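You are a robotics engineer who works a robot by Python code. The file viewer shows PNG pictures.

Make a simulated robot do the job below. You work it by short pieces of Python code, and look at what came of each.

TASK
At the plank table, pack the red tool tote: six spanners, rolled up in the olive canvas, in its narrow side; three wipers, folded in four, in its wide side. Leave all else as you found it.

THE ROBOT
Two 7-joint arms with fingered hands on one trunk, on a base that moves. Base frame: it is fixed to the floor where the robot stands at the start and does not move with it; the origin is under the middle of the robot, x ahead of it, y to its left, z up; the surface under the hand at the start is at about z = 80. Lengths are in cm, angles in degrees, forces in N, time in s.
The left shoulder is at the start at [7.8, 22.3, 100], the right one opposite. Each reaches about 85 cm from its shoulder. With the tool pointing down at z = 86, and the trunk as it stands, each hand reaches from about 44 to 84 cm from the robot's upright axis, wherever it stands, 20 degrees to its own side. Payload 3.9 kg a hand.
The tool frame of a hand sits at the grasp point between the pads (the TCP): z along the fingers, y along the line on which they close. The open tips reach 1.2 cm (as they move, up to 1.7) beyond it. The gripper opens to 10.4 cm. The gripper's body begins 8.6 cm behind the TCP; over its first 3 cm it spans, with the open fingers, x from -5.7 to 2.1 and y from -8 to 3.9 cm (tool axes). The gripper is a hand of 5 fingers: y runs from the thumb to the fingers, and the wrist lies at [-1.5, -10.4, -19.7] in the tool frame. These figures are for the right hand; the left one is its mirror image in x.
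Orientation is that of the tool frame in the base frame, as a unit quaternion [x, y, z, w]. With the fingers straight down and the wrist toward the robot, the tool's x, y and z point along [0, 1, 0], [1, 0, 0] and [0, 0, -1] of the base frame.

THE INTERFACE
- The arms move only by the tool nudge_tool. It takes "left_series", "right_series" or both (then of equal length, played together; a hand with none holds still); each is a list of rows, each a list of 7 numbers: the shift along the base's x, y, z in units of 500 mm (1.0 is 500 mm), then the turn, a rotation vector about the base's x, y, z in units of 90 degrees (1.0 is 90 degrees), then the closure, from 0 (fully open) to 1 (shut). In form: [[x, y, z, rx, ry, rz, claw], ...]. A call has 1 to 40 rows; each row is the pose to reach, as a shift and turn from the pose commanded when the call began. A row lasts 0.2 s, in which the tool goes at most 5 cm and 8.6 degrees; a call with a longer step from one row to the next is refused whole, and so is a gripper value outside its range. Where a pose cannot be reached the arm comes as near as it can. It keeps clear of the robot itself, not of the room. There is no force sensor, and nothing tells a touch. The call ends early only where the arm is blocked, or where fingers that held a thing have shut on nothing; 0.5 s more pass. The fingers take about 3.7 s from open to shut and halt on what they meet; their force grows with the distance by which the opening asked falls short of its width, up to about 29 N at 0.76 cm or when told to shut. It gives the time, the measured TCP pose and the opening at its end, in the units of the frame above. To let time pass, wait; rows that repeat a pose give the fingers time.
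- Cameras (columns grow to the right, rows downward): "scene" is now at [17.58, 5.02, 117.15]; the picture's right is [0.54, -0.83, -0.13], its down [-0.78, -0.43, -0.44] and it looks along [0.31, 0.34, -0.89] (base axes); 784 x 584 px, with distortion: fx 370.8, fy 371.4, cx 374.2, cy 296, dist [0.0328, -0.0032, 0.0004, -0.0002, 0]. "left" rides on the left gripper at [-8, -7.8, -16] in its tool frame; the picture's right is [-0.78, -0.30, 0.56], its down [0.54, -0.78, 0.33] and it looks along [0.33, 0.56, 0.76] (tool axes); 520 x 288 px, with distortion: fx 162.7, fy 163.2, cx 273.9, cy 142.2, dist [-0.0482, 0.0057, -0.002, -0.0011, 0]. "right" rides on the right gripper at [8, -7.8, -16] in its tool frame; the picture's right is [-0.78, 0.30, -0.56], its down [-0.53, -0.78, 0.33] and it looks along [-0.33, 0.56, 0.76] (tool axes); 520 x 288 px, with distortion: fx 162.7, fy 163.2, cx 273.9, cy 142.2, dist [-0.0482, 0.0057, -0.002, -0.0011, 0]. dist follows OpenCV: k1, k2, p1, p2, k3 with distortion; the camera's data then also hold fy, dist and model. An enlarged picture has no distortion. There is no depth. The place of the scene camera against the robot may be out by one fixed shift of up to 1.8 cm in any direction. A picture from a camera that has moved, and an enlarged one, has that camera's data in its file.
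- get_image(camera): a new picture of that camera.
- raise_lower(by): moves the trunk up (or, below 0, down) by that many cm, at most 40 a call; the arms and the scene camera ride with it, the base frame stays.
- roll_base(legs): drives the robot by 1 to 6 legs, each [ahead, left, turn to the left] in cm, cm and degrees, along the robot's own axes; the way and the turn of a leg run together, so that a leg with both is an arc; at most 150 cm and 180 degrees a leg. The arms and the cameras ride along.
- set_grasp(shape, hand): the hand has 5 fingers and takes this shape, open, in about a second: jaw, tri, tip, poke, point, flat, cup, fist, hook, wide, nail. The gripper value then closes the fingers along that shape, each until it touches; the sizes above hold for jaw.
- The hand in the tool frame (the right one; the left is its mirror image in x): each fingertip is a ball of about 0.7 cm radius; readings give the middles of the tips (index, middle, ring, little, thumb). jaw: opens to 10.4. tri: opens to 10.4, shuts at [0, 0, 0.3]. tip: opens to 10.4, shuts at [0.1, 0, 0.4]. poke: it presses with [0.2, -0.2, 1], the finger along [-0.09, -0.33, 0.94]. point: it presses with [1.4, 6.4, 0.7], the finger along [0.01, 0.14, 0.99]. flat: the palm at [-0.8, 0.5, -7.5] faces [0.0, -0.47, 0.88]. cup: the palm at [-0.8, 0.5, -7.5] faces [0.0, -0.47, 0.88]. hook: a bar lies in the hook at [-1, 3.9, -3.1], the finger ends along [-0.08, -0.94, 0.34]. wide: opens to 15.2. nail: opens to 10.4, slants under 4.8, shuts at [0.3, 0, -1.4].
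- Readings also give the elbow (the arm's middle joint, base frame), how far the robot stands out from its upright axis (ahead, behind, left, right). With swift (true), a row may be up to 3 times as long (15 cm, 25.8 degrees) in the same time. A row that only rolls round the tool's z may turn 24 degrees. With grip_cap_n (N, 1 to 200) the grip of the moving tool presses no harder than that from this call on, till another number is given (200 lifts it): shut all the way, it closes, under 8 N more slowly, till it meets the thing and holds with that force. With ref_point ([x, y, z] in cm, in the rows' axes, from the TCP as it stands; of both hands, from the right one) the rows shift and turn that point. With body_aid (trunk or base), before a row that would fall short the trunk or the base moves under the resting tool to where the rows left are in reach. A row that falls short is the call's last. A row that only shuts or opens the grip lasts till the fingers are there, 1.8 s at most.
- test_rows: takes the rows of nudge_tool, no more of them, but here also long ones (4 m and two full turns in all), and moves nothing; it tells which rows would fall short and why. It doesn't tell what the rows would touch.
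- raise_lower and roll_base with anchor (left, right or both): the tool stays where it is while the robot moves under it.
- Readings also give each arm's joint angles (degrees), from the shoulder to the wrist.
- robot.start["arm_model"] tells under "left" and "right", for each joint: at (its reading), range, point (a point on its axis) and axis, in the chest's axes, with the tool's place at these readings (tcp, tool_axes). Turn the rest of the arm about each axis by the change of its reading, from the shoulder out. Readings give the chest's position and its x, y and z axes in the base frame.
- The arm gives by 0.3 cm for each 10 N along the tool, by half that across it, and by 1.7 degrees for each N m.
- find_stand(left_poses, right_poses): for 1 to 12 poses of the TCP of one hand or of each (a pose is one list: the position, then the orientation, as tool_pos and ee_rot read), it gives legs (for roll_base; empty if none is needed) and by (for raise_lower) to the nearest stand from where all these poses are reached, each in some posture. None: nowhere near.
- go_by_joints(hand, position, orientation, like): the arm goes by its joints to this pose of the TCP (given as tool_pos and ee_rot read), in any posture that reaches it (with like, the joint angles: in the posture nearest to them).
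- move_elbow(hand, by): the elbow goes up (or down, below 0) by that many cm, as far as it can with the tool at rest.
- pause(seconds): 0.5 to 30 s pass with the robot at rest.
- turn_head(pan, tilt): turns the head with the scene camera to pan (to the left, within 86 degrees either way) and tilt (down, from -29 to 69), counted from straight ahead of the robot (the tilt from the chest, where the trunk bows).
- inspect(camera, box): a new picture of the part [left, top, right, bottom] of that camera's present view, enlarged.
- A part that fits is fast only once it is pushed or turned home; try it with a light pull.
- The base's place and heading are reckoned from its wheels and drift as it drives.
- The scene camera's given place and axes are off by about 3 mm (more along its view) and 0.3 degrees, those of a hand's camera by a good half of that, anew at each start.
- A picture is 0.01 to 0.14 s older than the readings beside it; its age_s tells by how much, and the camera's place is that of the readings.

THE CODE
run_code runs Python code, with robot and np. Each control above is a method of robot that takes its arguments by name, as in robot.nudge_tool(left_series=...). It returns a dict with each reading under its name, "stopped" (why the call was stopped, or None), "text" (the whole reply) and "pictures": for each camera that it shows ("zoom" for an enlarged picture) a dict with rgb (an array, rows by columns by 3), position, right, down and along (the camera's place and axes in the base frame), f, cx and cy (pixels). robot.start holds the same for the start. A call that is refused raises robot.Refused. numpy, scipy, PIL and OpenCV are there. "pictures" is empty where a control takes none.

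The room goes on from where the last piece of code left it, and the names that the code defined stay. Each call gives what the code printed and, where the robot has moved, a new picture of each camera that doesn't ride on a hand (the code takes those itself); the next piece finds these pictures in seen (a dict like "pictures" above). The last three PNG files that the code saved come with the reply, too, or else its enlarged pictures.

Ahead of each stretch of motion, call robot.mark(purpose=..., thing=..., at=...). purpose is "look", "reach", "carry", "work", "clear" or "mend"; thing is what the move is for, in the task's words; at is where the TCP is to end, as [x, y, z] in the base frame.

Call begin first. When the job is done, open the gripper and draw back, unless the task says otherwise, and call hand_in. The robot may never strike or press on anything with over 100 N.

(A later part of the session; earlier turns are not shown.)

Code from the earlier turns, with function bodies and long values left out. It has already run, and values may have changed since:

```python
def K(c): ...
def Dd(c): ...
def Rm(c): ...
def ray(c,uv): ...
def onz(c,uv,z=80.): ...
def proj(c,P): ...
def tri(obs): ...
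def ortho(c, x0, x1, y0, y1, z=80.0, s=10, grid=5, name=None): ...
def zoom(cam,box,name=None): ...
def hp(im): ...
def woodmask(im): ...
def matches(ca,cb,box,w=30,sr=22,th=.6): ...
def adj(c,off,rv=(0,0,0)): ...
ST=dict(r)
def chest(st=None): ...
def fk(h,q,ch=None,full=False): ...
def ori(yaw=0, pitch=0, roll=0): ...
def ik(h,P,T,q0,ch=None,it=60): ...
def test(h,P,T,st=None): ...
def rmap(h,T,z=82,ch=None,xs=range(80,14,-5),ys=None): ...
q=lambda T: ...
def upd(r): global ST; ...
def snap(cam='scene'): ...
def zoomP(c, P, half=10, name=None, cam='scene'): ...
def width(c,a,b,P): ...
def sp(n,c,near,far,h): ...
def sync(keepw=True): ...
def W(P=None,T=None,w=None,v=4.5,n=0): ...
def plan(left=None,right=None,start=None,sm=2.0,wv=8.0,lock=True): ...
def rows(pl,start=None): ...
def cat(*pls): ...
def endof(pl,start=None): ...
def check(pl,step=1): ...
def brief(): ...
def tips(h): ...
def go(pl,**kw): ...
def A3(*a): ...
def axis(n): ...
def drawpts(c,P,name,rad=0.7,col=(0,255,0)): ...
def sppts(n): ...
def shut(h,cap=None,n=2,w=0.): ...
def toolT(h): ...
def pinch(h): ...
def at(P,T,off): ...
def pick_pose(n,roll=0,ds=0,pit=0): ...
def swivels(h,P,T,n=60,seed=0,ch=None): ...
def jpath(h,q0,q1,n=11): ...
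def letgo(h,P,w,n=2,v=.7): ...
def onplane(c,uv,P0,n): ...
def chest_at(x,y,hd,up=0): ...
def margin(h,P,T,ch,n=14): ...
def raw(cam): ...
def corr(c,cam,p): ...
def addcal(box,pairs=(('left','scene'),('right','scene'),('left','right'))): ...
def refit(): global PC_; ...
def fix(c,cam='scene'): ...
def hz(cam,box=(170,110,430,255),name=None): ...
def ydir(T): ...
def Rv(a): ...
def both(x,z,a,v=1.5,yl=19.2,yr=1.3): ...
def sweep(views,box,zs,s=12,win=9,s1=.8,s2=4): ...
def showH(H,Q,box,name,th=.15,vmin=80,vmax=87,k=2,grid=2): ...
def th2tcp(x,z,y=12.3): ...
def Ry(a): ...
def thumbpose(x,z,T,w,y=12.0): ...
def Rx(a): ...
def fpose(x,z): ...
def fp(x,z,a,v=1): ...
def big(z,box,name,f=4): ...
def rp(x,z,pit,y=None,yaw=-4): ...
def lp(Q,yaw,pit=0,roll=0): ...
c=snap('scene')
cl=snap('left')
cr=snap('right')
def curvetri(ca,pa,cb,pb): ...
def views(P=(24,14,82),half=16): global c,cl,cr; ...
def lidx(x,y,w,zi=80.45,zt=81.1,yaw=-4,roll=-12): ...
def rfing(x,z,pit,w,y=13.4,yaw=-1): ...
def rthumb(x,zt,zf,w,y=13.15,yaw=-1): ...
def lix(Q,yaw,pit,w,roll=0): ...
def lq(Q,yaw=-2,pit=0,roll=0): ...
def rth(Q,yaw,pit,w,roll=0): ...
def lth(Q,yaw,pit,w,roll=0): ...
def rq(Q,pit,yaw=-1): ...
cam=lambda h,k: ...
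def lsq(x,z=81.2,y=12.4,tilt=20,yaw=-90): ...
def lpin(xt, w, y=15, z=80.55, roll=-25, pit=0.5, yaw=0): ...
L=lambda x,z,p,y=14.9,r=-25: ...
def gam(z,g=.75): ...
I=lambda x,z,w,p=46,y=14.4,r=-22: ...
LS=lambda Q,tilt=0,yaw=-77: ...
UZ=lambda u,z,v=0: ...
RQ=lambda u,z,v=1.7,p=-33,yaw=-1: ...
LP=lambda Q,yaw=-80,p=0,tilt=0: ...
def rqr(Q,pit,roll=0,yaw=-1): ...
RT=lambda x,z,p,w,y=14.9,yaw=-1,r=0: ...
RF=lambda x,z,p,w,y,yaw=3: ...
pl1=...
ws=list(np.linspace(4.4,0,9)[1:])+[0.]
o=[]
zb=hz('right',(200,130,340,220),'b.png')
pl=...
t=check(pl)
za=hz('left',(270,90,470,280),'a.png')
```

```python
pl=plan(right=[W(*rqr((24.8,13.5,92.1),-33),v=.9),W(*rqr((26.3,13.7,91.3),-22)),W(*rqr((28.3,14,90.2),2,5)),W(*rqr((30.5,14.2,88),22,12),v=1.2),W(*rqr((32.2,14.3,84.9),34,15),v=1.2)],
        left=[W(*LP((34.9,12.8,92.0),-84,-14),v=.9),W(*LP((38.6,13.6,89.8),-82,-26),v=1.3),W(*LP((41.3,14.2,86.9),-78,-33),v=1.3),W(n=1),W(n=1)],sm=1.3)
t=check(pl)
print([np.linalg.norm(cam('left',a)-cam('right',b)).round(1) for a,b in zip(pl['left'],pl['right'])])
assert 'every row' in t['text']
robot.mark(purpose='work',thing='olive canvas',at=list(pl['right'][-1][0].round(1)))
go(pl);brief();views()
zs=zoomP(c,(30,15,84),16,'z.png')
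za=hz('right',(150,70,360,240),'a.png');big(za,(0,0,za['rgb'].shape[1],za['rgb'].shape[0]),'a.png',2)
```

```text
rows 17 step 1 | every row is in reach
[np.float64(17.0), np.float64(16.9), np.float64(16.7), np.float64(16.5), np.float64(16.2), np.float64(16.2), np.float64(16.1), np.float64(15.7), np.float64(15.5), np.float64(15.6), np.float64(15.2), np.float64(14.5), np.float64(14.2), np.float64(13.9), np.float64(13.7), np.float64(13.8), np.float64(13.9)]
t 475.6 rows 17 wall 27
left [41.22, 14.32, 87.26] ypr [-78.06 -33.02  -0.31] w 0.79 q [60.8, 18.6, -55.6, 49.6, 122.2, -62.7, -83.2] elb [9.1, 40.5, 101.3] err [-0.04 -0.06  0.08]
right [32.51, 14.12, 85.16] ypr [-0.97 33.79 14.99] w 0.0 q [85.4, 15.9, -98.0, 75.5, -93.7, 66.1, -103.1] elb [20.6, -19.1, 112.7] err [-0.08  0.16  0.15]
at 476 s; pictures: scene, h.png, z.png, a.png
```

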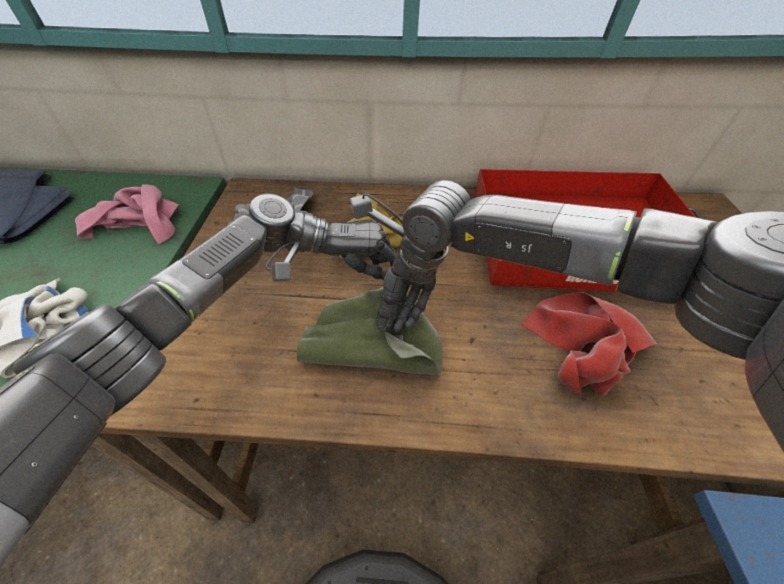

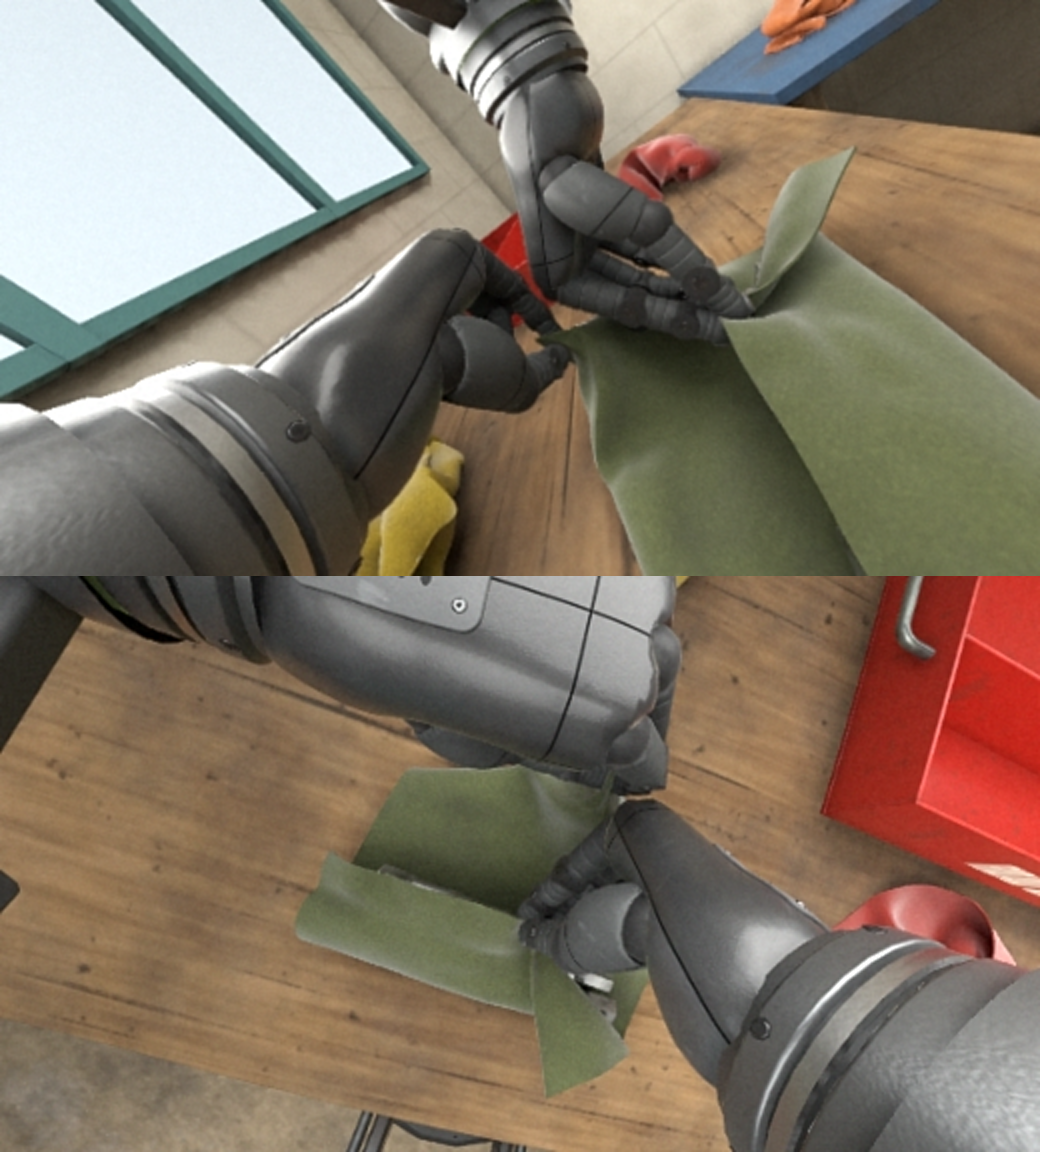

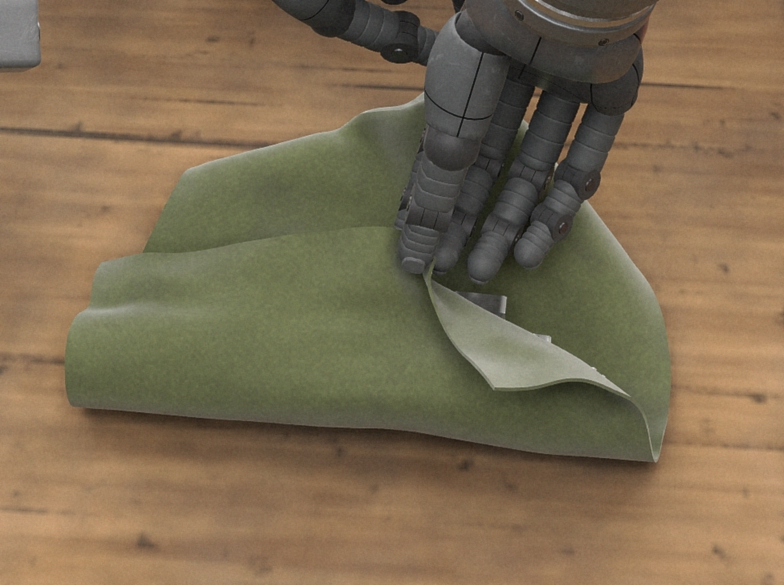

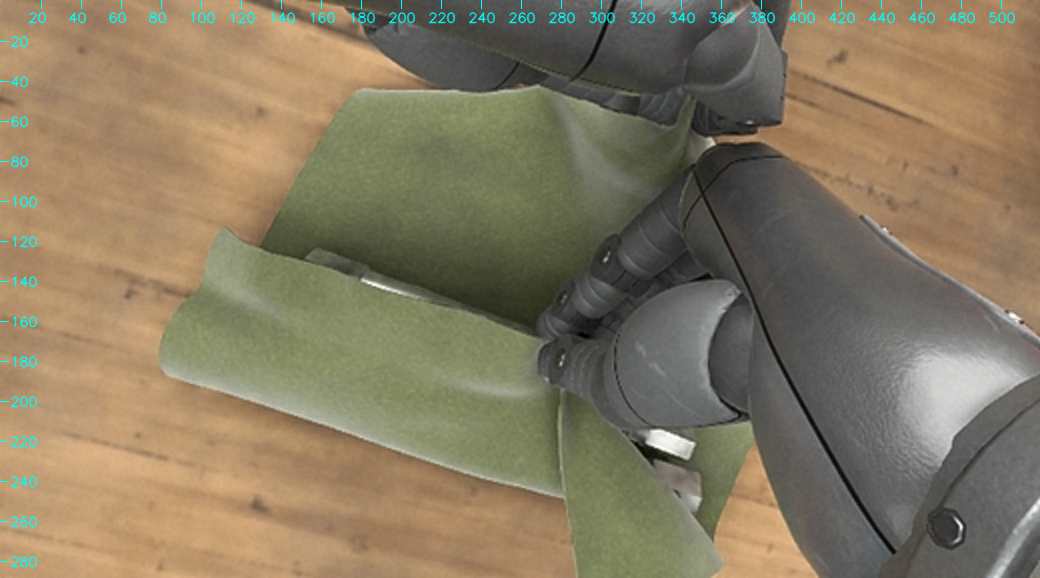

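```python
th=tips('right')[4];print(th)
RTr=lambda x,y,z,p,w,r:(*rth((x,y,z),-1,p,w,r),w)
pl=plan(right=[W(*RTr(32.0,14.3,85.3,30,1.4,13),v=1),W(*RTr(32.0,14.6,86.6,20,2.2,10),v=1),W(*RTr(30.5,15,91.5,0,2.2,5),v=2.5),W(*RTr(25,14,93,-20,1.5,0),v=3)],sm=1.2)
t=check(pl);assert 'every row' in t['text']
robot.mark(purpose='clear',thing='olive canvas',at=list(pl['right'][-1][0].round(1)))
go(pl);brief();views()
za=hz('right',(100,140,360,288),'a.png');big(za,(0,0,za['rgb'].shape[1],za['rgb'].shape[0]),'a.png',2)
```

```text
[31.93 14.19 85.27]
rows 11 step 1 | every row is in reach
t 478.7 rows 11 wall 27
left [41.21, 14.36, 87.26] ypr [-78.06 -33.02  -0.31] w 0.6 q [60.9, 18.5, -55.6, 49.3, 122.3, -62.8, -83.4] elb [9.2, 40.39, 101.4] err [-0.05 -0.02  0.08]
right [26.19, 14.13, 93.94] ypr [ -0.79 -20.2   -0.19] w 1.74 q [102.3, 3.7, -113.7, 116.7, -139.4, 98.2, -53.4] elb [20.5, -12.3, 121.7] err [-0.13  0.15  0.19]
at 479 s; pictures: scene, h.png, a.png
```

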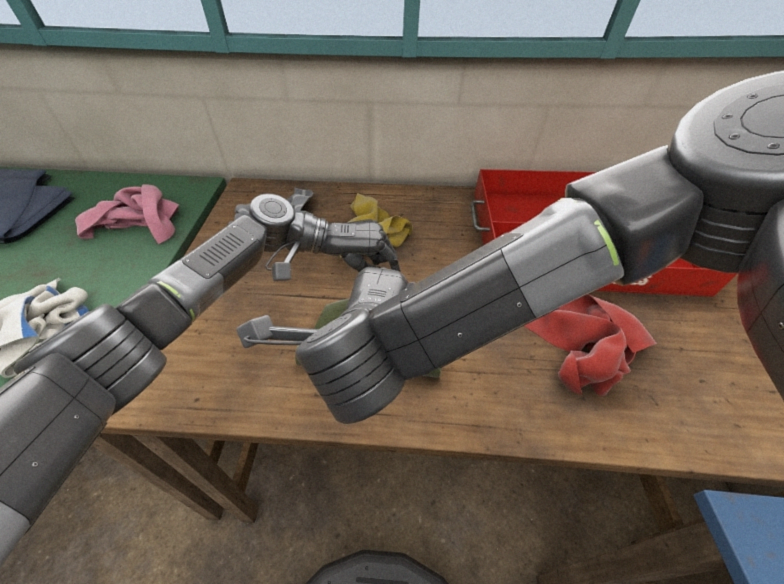

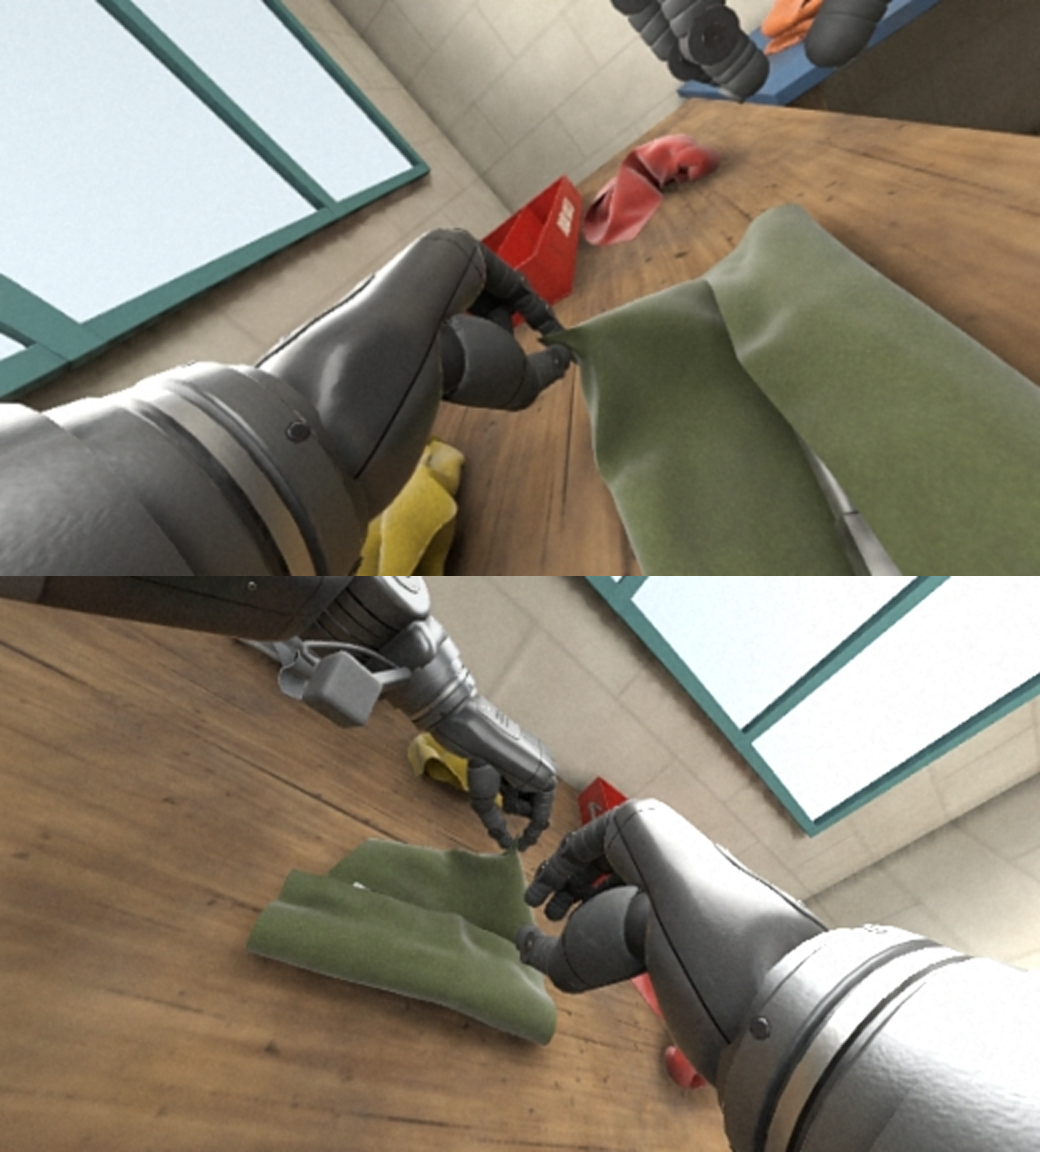

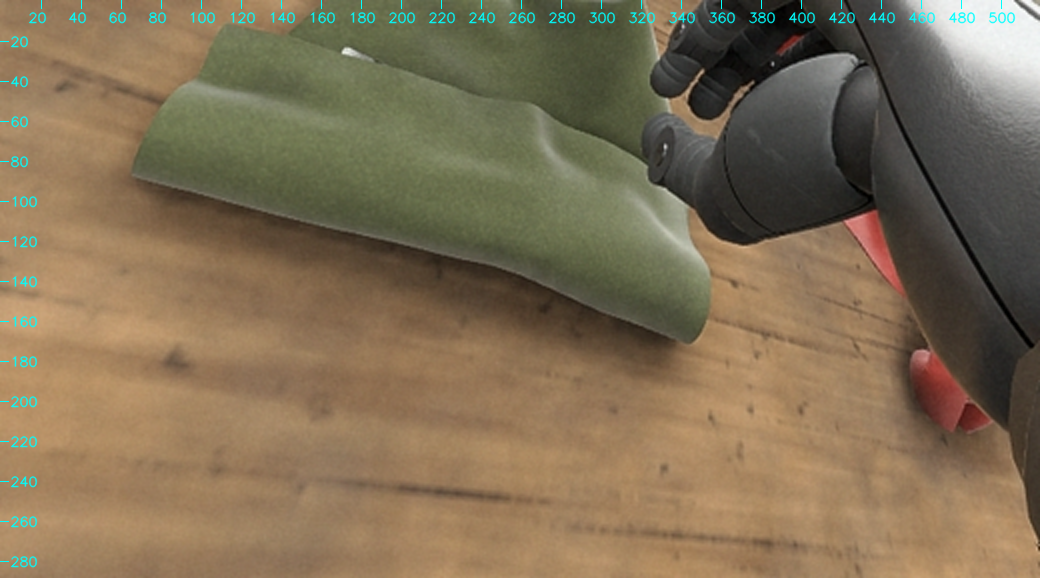

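```python
zb=hz('left',(240,135,330,185),'b.png');big(gam(zb,.7),(0,0,520,289),'b.png',2)
zc=hz('left',(330,90,520,288),'a.png');big(zc,(0,0,zc['rgb'].shape[1],zc['rgb'].shape[0]),'a.png',2)
print(ST['left_fingertips'])
for uv in [(66,87),(130,106),(200,121),(250,133),(300,156),(345,171)]: print('fold',onz(za,uv,80.8).round(1))
print('edge');curvetri(za,[(170,26),(200,35),(240,47),(265,51),(290,65),(320,80)],cl,[(352,140),(358,158),(369,178),(385,200),(400,218),(425,250),(447,287)])
box=(22,38,2,30)
H,Q,_=sweep([za,zc],box,np.arange(80,87.5,.1),s=14);showH(H,Q,box,'d.png',.12,80,87,2,1)
```

```text
[[-0.22, 0.96, 0.3], [0.84, -0.19, -5.96], [2.49, -0.35, -6.58], [3.68, -0.57, -7.09], [0.12, -0.43, 0.15]]
fold [23.8 27.3 80.8]
fold [24.2 23.4 80.8]
fold [25.  18.4 80.8]
fold [25.7 14.  80.8]
fold [25.5  8.7 80.8]
fold [25.9  3.2 80.8]
edge
(170, 26) [30.5 24.2 83. ] 0.33
(200, 35) [30.8 22.1 83. ] 0.01
(240, 47) [31.9 18.4 82.8] 0.0
(265, 51) [32.5 16.2 83.3] 0.01
(290, 65) [33.  12.9 82.6] 0.01
(320, 80) [33.3  8.9 82.4] 0.0
at 480 s; pictures: b.png, a.png, d.png
```

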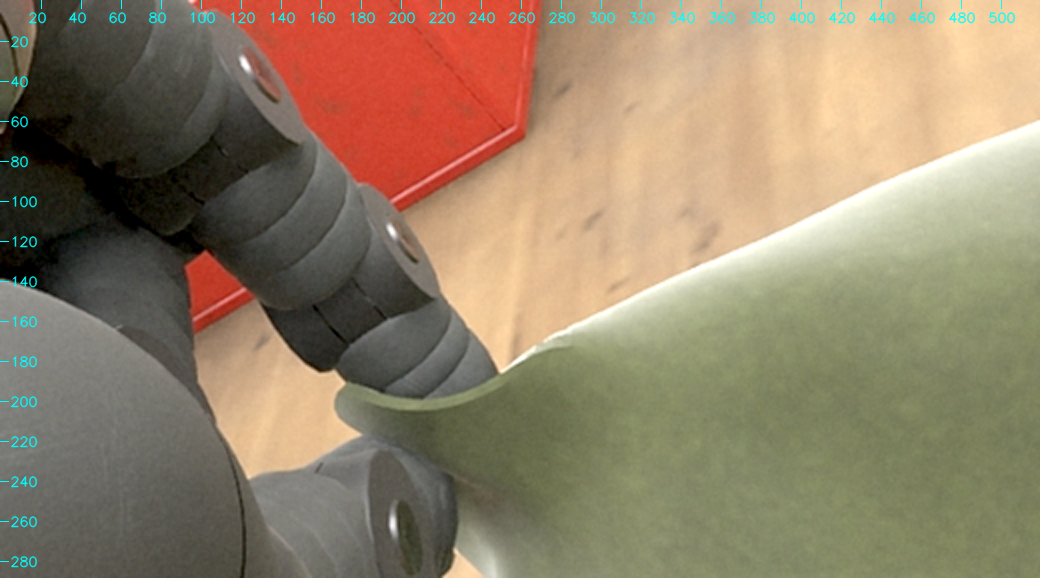

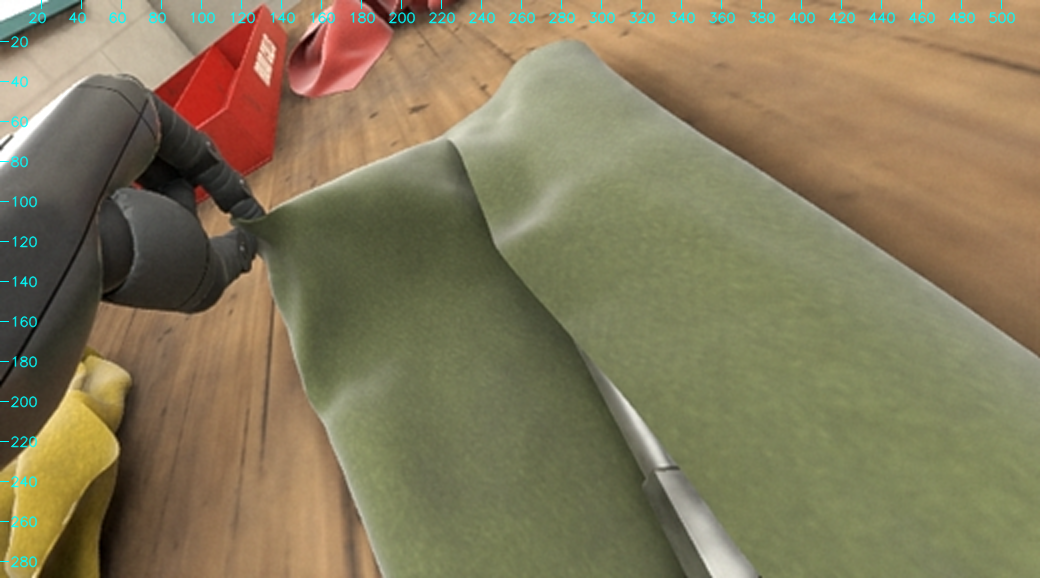

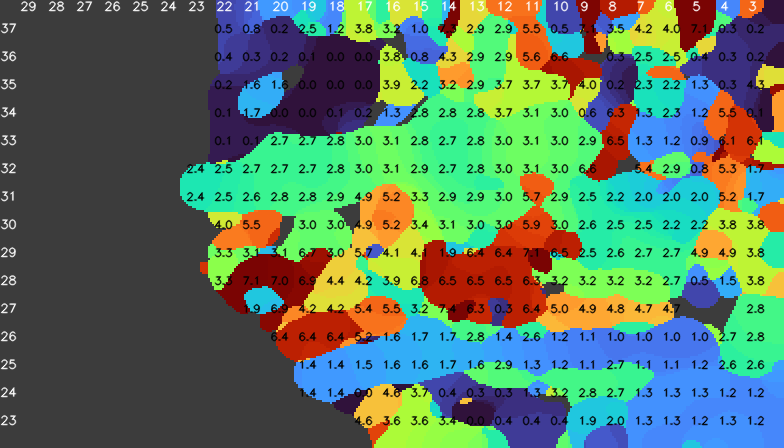

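```python
pl1=plan(right=[W(*RF(23.3,87,-29,.4,15,4),v=3),W(*RF(23.6,82.8,-33,.3,15.3,7),v=2),W(*RF(24.3,81.75,-33,.3,15.3,7),v=1)],left=[W(n=1)]*3,sm=1)
pl2=plan(left=[W(*LP((39,14.3,90),-79,-26),v=1.1),W(*LP((35.5,14.4,92.5),-80,-16),v=1.),W(*LP((31.5,14.4,93.5),-80,-7),v=.9),W(*LP((27.8,14.3,93.3),-80,0),v=.9)],right=[W(n=1)]*4,start=endof(pl1),sm=1)
pl=cat(pl1,pl2);t=check(pl);assert 'every row' in t['text']
robot.mark(purpose='work',thing='olive canvas',at=list(pl['left'][-1][0].round(1)))
go(pl);brief();views()
zs=zoomP(c,(28,15,83),15,'z.png')
zb=hz('left',(255,110,405,288),'b.png');big(zb,(0,0,zb['rgb'].shape[1],zb['rgb'].shape[0]),'b.png',2)
```

```text
rows 26 step 1 | every row is in reach
t 486.0 rows 26 wall 60
left [27.8, 14.32, 93.71] ypr [-79.9   -0.21  -0.25] w 0.4 q [79.3, 34.0, -78.2, 97.2, 96.7, -62.3, -28.6] elb [8.3, 48.2, 110.9] err [0.   0.02 0.08]
right [23.17, 15.62, 81.72] ypr [  6.94 -32.92  -0.02] w 0.33 q [86.4, -8.5, -135.0, 108.9, -163.7, 104.3, -39.2] elb [19.1, -5.9, 112.1] err [-0.19  0.18  0.15]
at 486 s; pictures: scene, h.png, z.png, b.png
```

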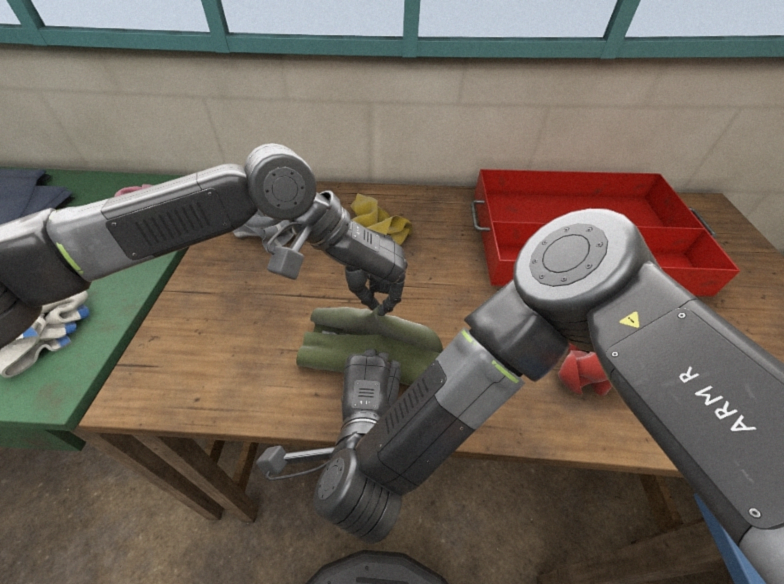

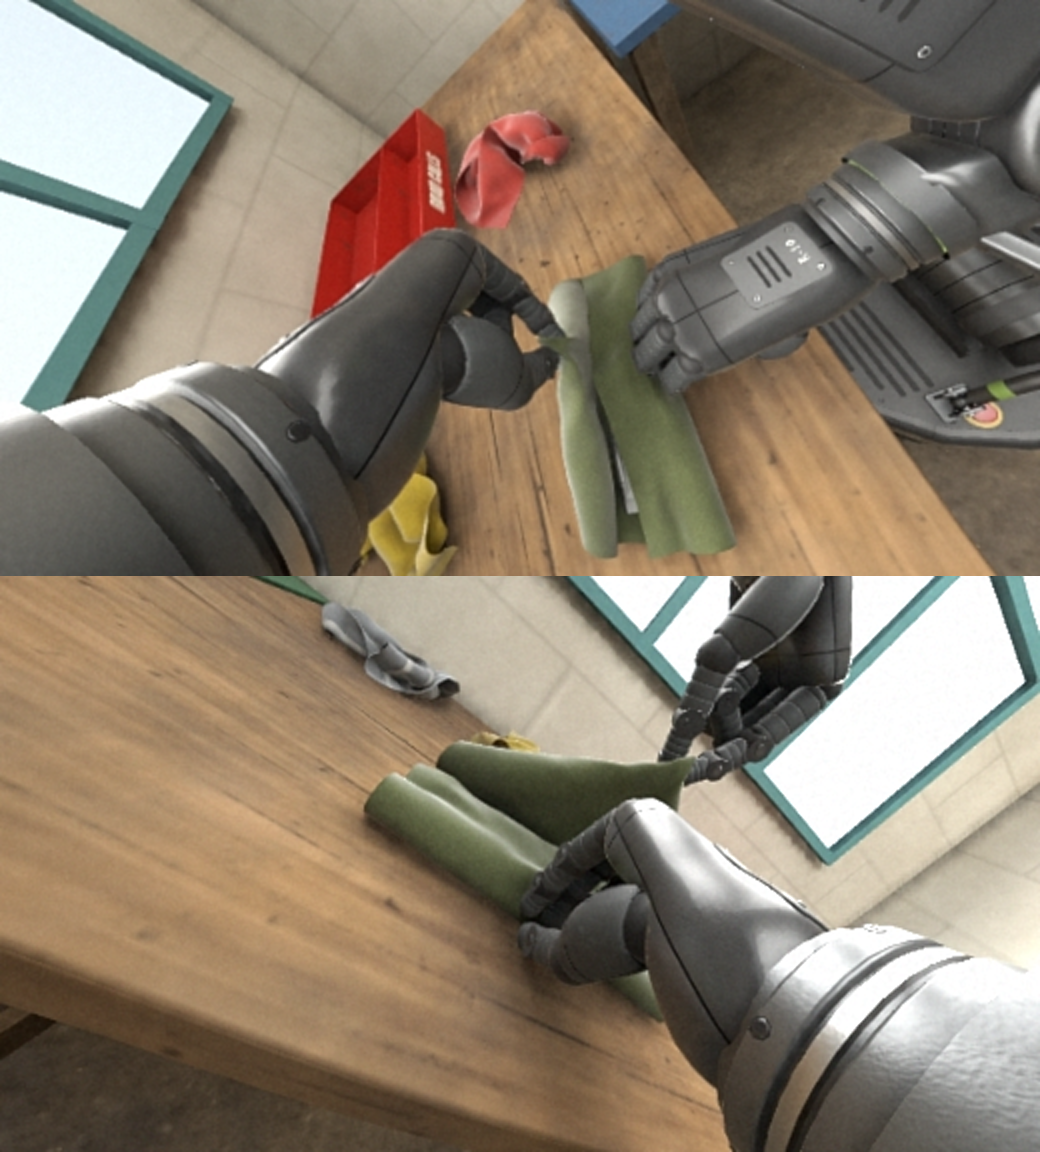

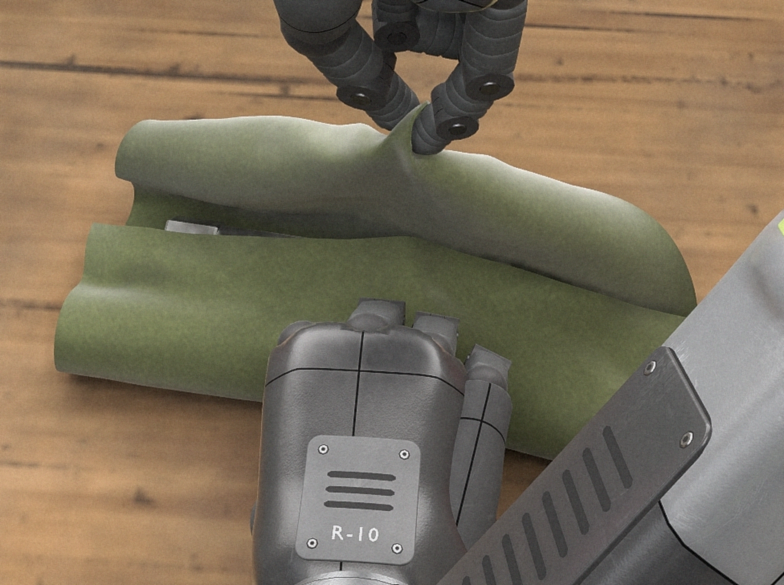

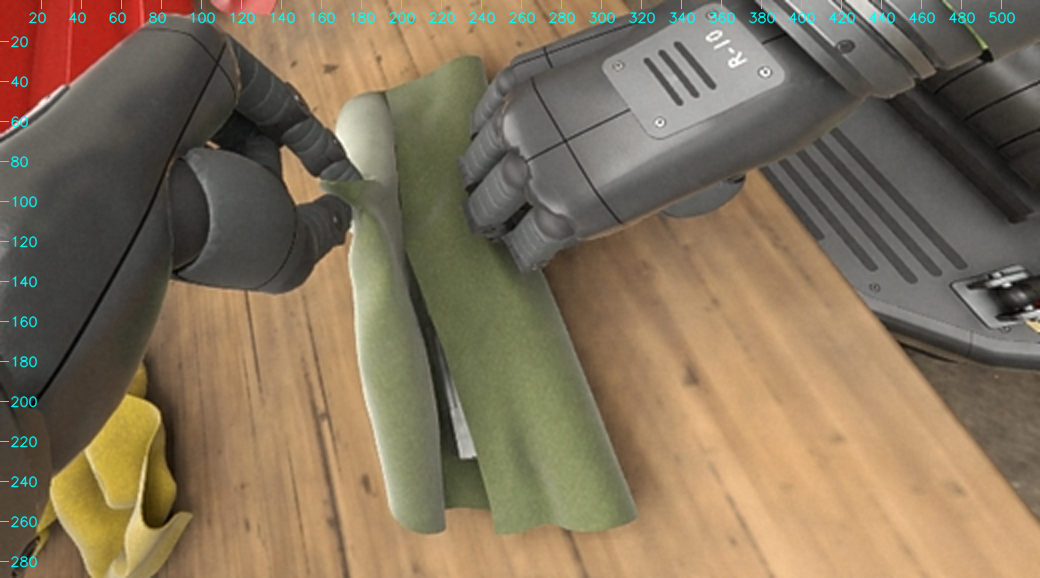

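```python
print('rod left',tri([(zs,(168,221)),(zb,(229,228))]))
print('inner edge');curvetri(zs,[(150,229),(250,237),(330,240),(410,236),(480,252),(560,280),(650,308)],zb,[(248,265),(238,225),(222,180),(204,130),(200,110),(198,85),(195,60),(192,46)])
print('fold');curvetri(zs,[(57,372),(150,387),(255,401),(520,455)],zb,[(317,257),(296,200),(272,140),(250,80),(240,35)])
box=(22,36,2,30)
H,Q,_=sweep([zs,zb],box,np.arange(80,90,.1),s=14);showH(H,Q,box,'d.png',.15,80,88,2,1)
zh=hz('left',(250,140,320,190),'a.png');big(gam(zh,.7),(0,0,520,289),'a.png',2);print(ST['left_fingertips'])
```

```text
rod left (array([30.82, 24.84, 81.5 ]), [0.13073589652960962, 0.13073589652961717])
inner edge
(150, 229) [29.4 25.2 82.6] 0.02
(250, 237) [30.  21.2 82.4] 0.0
(330, 240) [30.3 18.  82.5] 0.03
(410, 236) [30.2 14.8 83.8] 0.01
(480, 252) [29.9 12.  83.9] 0.0
(560, 280) [30.2  8.9 82.5] 0.01
(650, 308) [30.4  5.3 81.2] 0.01
fold
(57, 372) [24.  27.6 79.9] 0.04
(150, 387) [24.1 23.9 79.8] 0.01
(255, 401) [24.3 19.8 79.8] 0.02
(520, 455) [24.8  9.5 78.1] 0.0
[[-0.19, 0.71, 0.23], [0.84, -0.19, -5.96], [2.49, -0.35, -6.58], [3.68, -0.57, -7.09], [0.83, -0.3, 0.2]]
at 486 s; pictures: d.png, a.png
```

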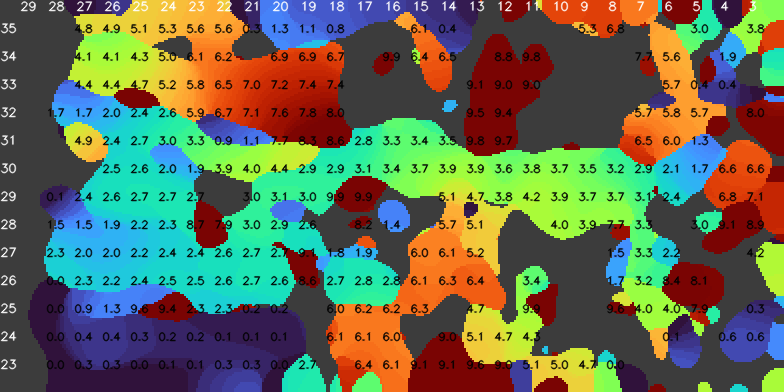

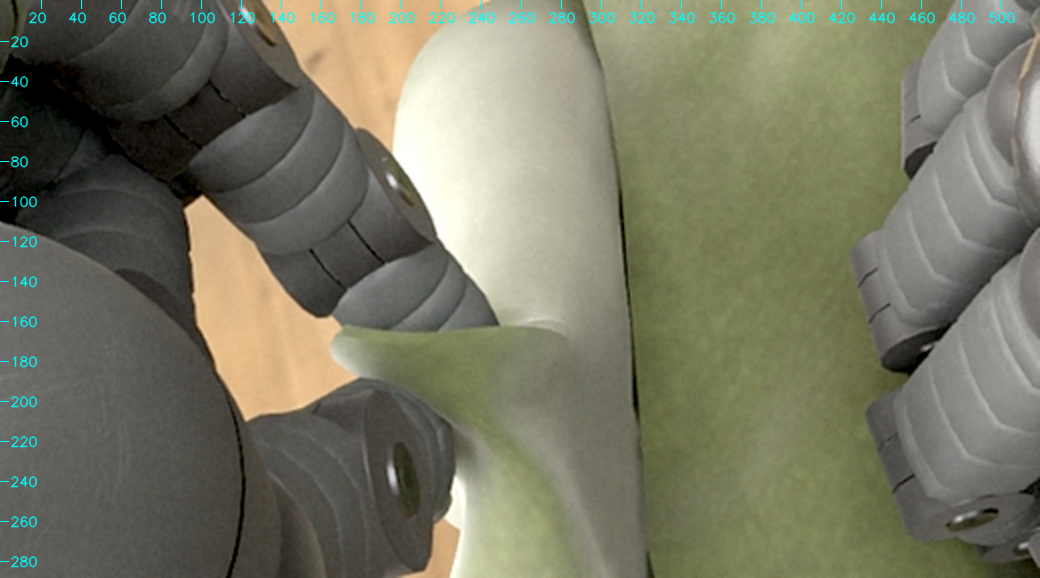

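```python
pl1=plan(right=[W(*RF(22.2,83,-30,1,14.5,5),v=1.5),W((21,5,88),ori(0,-22),2.5,v=4)],left=[W(n=1)]*2,sm=1)
pl2=plan(left=[W(*LP((24.5,14.3,91.2),-80,0,-10),v=1.6),W(*LP((22.2,14.3,88.0),-82,0,-22),v=1.6),W(*LP((21.5,14.3,84.4),-84,0,-34),v=1.6),W(*LP((21.8,14.3,82.0),-85,0,-44),v=1.3)],
         right=[W((24,-3,91),ori(0,-8),4.3),W((28,-3,92),ori(0,5),6),W((30,3,92),ori(2,18),7.5),W((29,11,90),ori(4,24),8.6)],start=endof(pl1),sm=1.5)
pl=cat(pl1,pl2);t=check(pl);assert 'every row' in t['text']
robot.mark(purpose='work',thing='olive canvas',at=list(pl['left'][-1][0].round(1)))
go(pl);brief();views()
zs=zoomP(c,(26,15,83),16,'z.png')
za=hz('right',(115,75,315,245),'a.png');big(za,(0,0,za['rgb'].shape[1],za['rgb'].shape[0]),'a.png',2)
```

```text
rows 19 step 1 | every row is in reach
t 490.4 rows 19 wall 45
left [21.52, 14.27, 82.37] ypr [-85.04  -0.27  43.93] w 0.39 q [52.4, 45.2, -88.1, 126.7, 10.7, -43.3, -5.2] elb [-1.1, 52.3, 101.2] err [-0.05 -0.01  0.13]
right [28.83, 11.22, 90.13] ypr [ 4.05 23.77 -0.06] w 8.68 q [104.3, 13.9, -113.4, 91.7, -92.4, 67.0, -98.6] elb [20.5, -18.2, 122.7] err [-0.17  0.22  0.13]
at 490 s; pictures: scene, h.png, z.png, a.png
```

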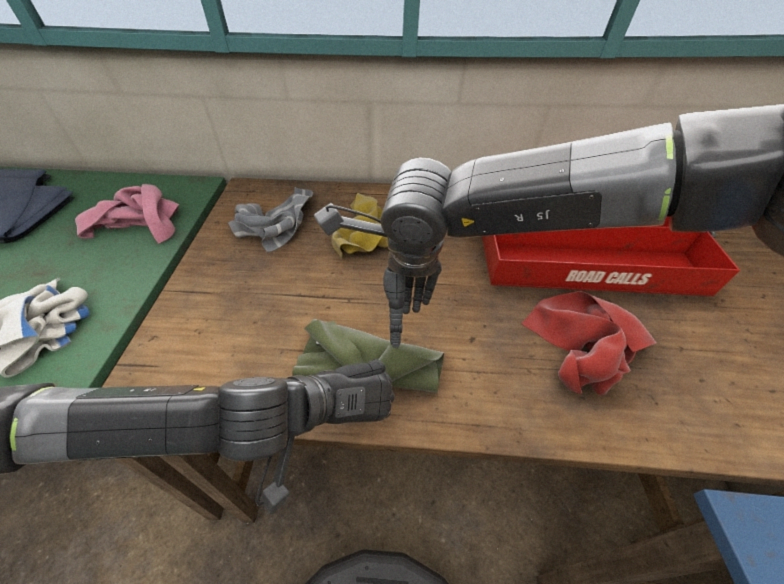

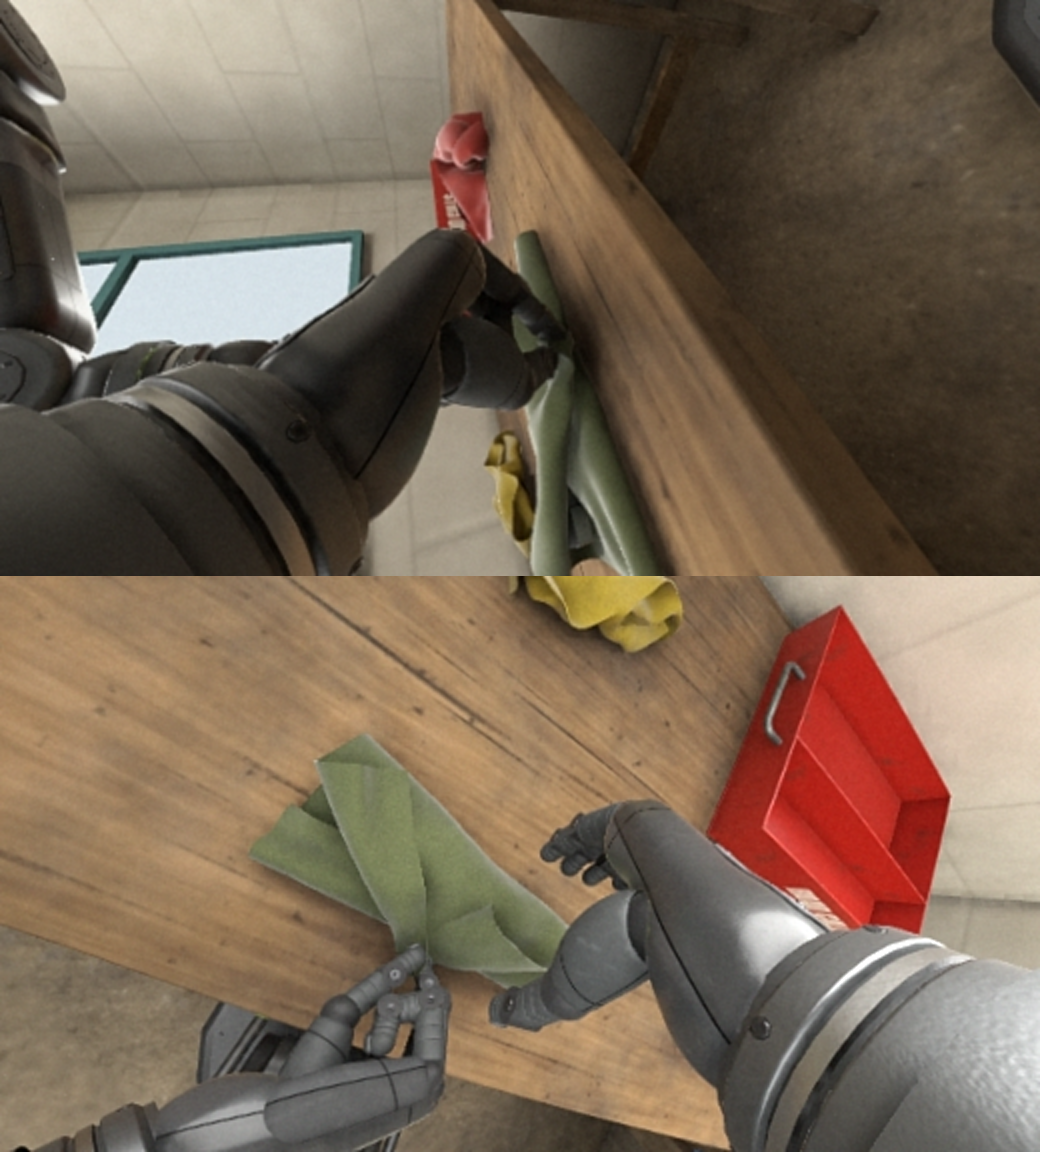

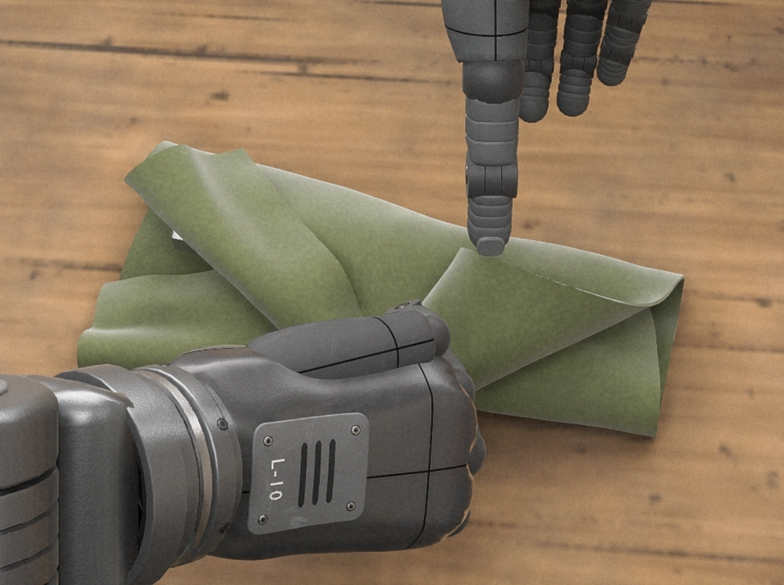

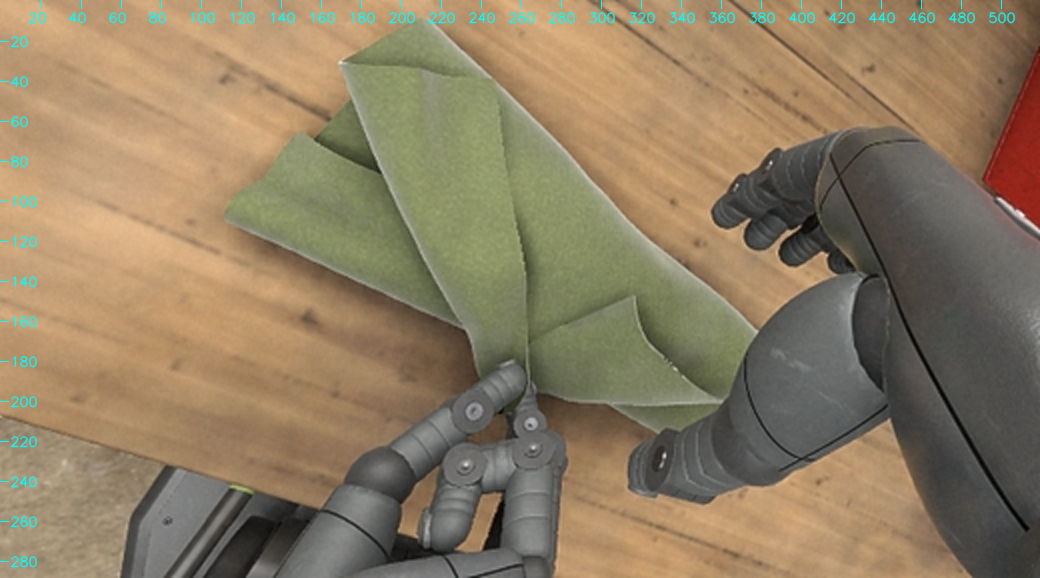

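```python
box=(19,35,2,30)
H,Q,_=sweep([zs,za],box,np.arange(80,88,.1),s=14);showH(H,Q,box,'d.png',.15,80,87,2,1)
print('R corner',tri([(zs,(462,247)),(za,(317,147))]))
print('L corner',tri([(zs,(245,149)),(za,(248,40))]))
print('L foldend',tri([(zs,(124,179)),(za,(170,31))]))
print('R side edge');curvetri(zs,[(510,266),(550,280),(600,294),(635,304)],za,[(317,147),(319,162),(325,172),(340,186),(358,200),(380,215)])
print('L edge');curvetri(zs,[(270,185),(310,235),(345,275),(360,310)],za,[(248,40),(250,70),(257,105),(262,140),(263,180)])
print('L side');curvetri(zs,[(180,145),(215,153)],za,[(170,31),(190,33),(215,34),(248,40)])
for uv in [(240,38),(290,92),(325,125),(375,165)]: print('far sil',onz(za,uv,82).round(1))
zl=zoomP(c,(29,22,83),7,'z.png')
zr=zoomP(c,(28,8,83),7,'b.png');print(cr['position'])
```

```text
R corner (array([28.16, 12.54, 84.06]), [0.03196024405486885, 0.031960244054866895])
L corner (array([32.44, 23.01, 82.65]), [0.03612451751320921, 0.03612451751322677])
L foldend (array([29.06, 27.34, 83.8 ]), [0.05834191256607673, 0.05834191256607688])
R side edge
(510, 266) [26.7 10.4 85.5] 0.0
(550, 280) [26.4  8.8 85.3] 0.0
(600, 294) [26.3  6.8 85.1] 0.0
(635, 304) [26.2  5.4 84.8] 0.01
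L edge
(270, 185) [30.6 21.4 82.8] 0.0
(310, 235) [28.3 19.1 82.9] 0.01
(345, 275) [26.3 17.1 83.5] 0.0
(360, 310) [25.4 16.3 82.4] 0.0
L side
(180, 145) [30.3 25.1 85.1] 0.0
(215, 153) [31.6 24.1 83.2] 0.01
far sil [32.3 23.7 82. ]
far sil [31.1 17.3 82. ]
far sil [30.5 12.6 82. ]
far sil [30.2  5.3 82. ]
[ 27.57  19.11 108.1 ]
at 490 s; pictures: d.png, z.png, b.png
```

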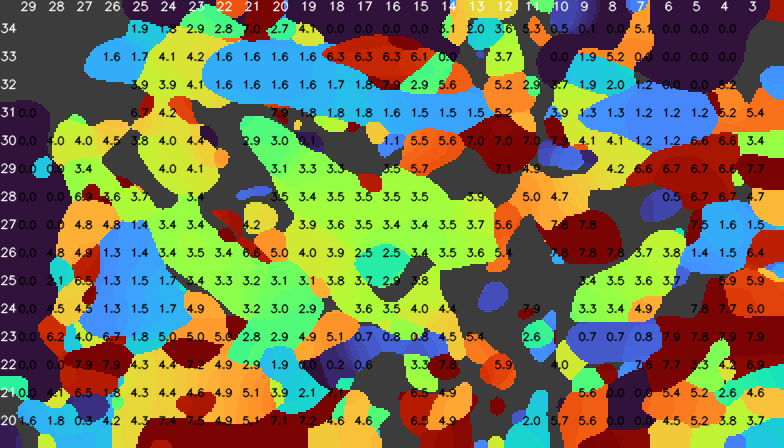

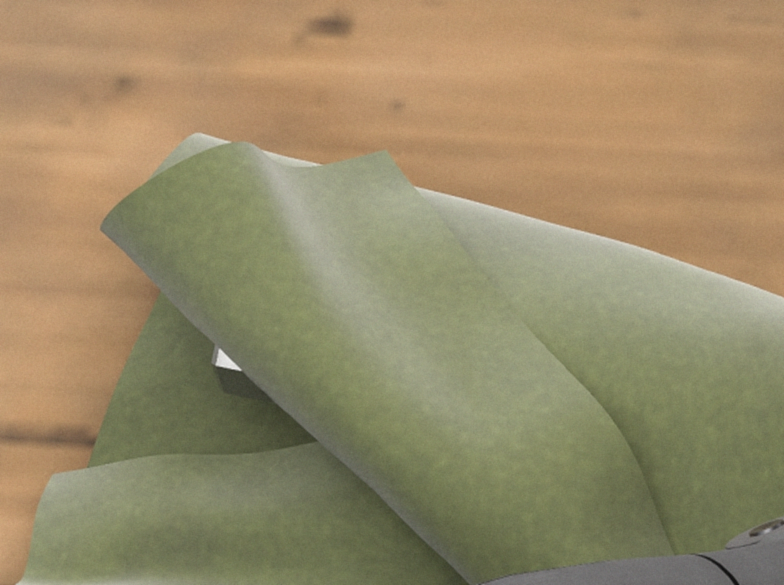

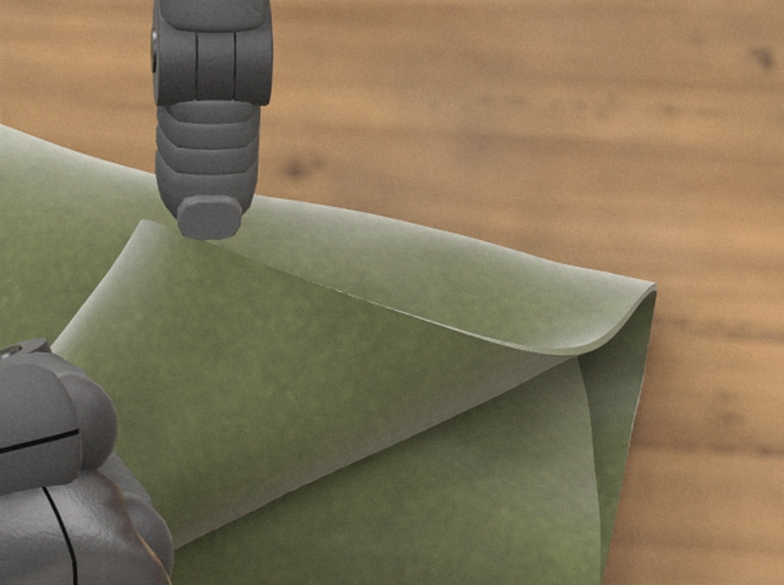

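```python
pl1=plan(right=[W(*RF(33,85,32,8.3,15,-2),v=2.5),W(*RF(32.6,81.6,33,8.3,16,-3),v=1.5),W(*RF(31.8,81.0,33,8.3,16,-3),v=.7)],left=[W(n=1)]*3,sm=1)
s=endof(pl1)
pl2=plan(left=[W(w=2.4),W(*LP((19.3,14.6,82.3),-85,0,-44),2.6,v=1.),W(*LP((17,20,86),-80,-5,-35),3,v=2.5),W((19,30,91),ori(-55,5,-5),3,v=3.5)],right=[W(n=1)]*4,start=s,sm=1)
pl=cat(pl1,pl2);t=check(pl);assert 'every row' in t['text']
robot.mark(purpose='reach',thing='olive canvas',at=list(pl1['right'][-1][0].round(1)))
go(pl1)
robot.mark(purpose='clear',thing='olive canvas',at=[19,30,91])
go(pl2);brief();views()
zs=zoomP(c,(26,15,83),16,'z.png')
```

```text
rows 24 step 1 | every row is in reach
t 492.1 rows 7 wall 17
t 496.6 rows 17 wall 46
left [19.02, 30.04, 91.17] ypr [-55.12   4.63  -5.16] w 2.75 q [78.1, 66.3, -83.2, 118.8, 92.9, -56.2, -11.3] elb [-6.1, 59.1, 113.4] err [0.02 0.04 0.17]
right [27.79, 16.67, 84.1] ypr [-3.33 32.69 -0.13] w 8.23 q [94.3, 3.4, -112.6, 74.8, -86.5, 68.1, -98.8] elb [20.8, -12.1, 117.1] err [-0.13  0.22  0.15]
at 497 s; pictures: scene, h.png, z.png
```

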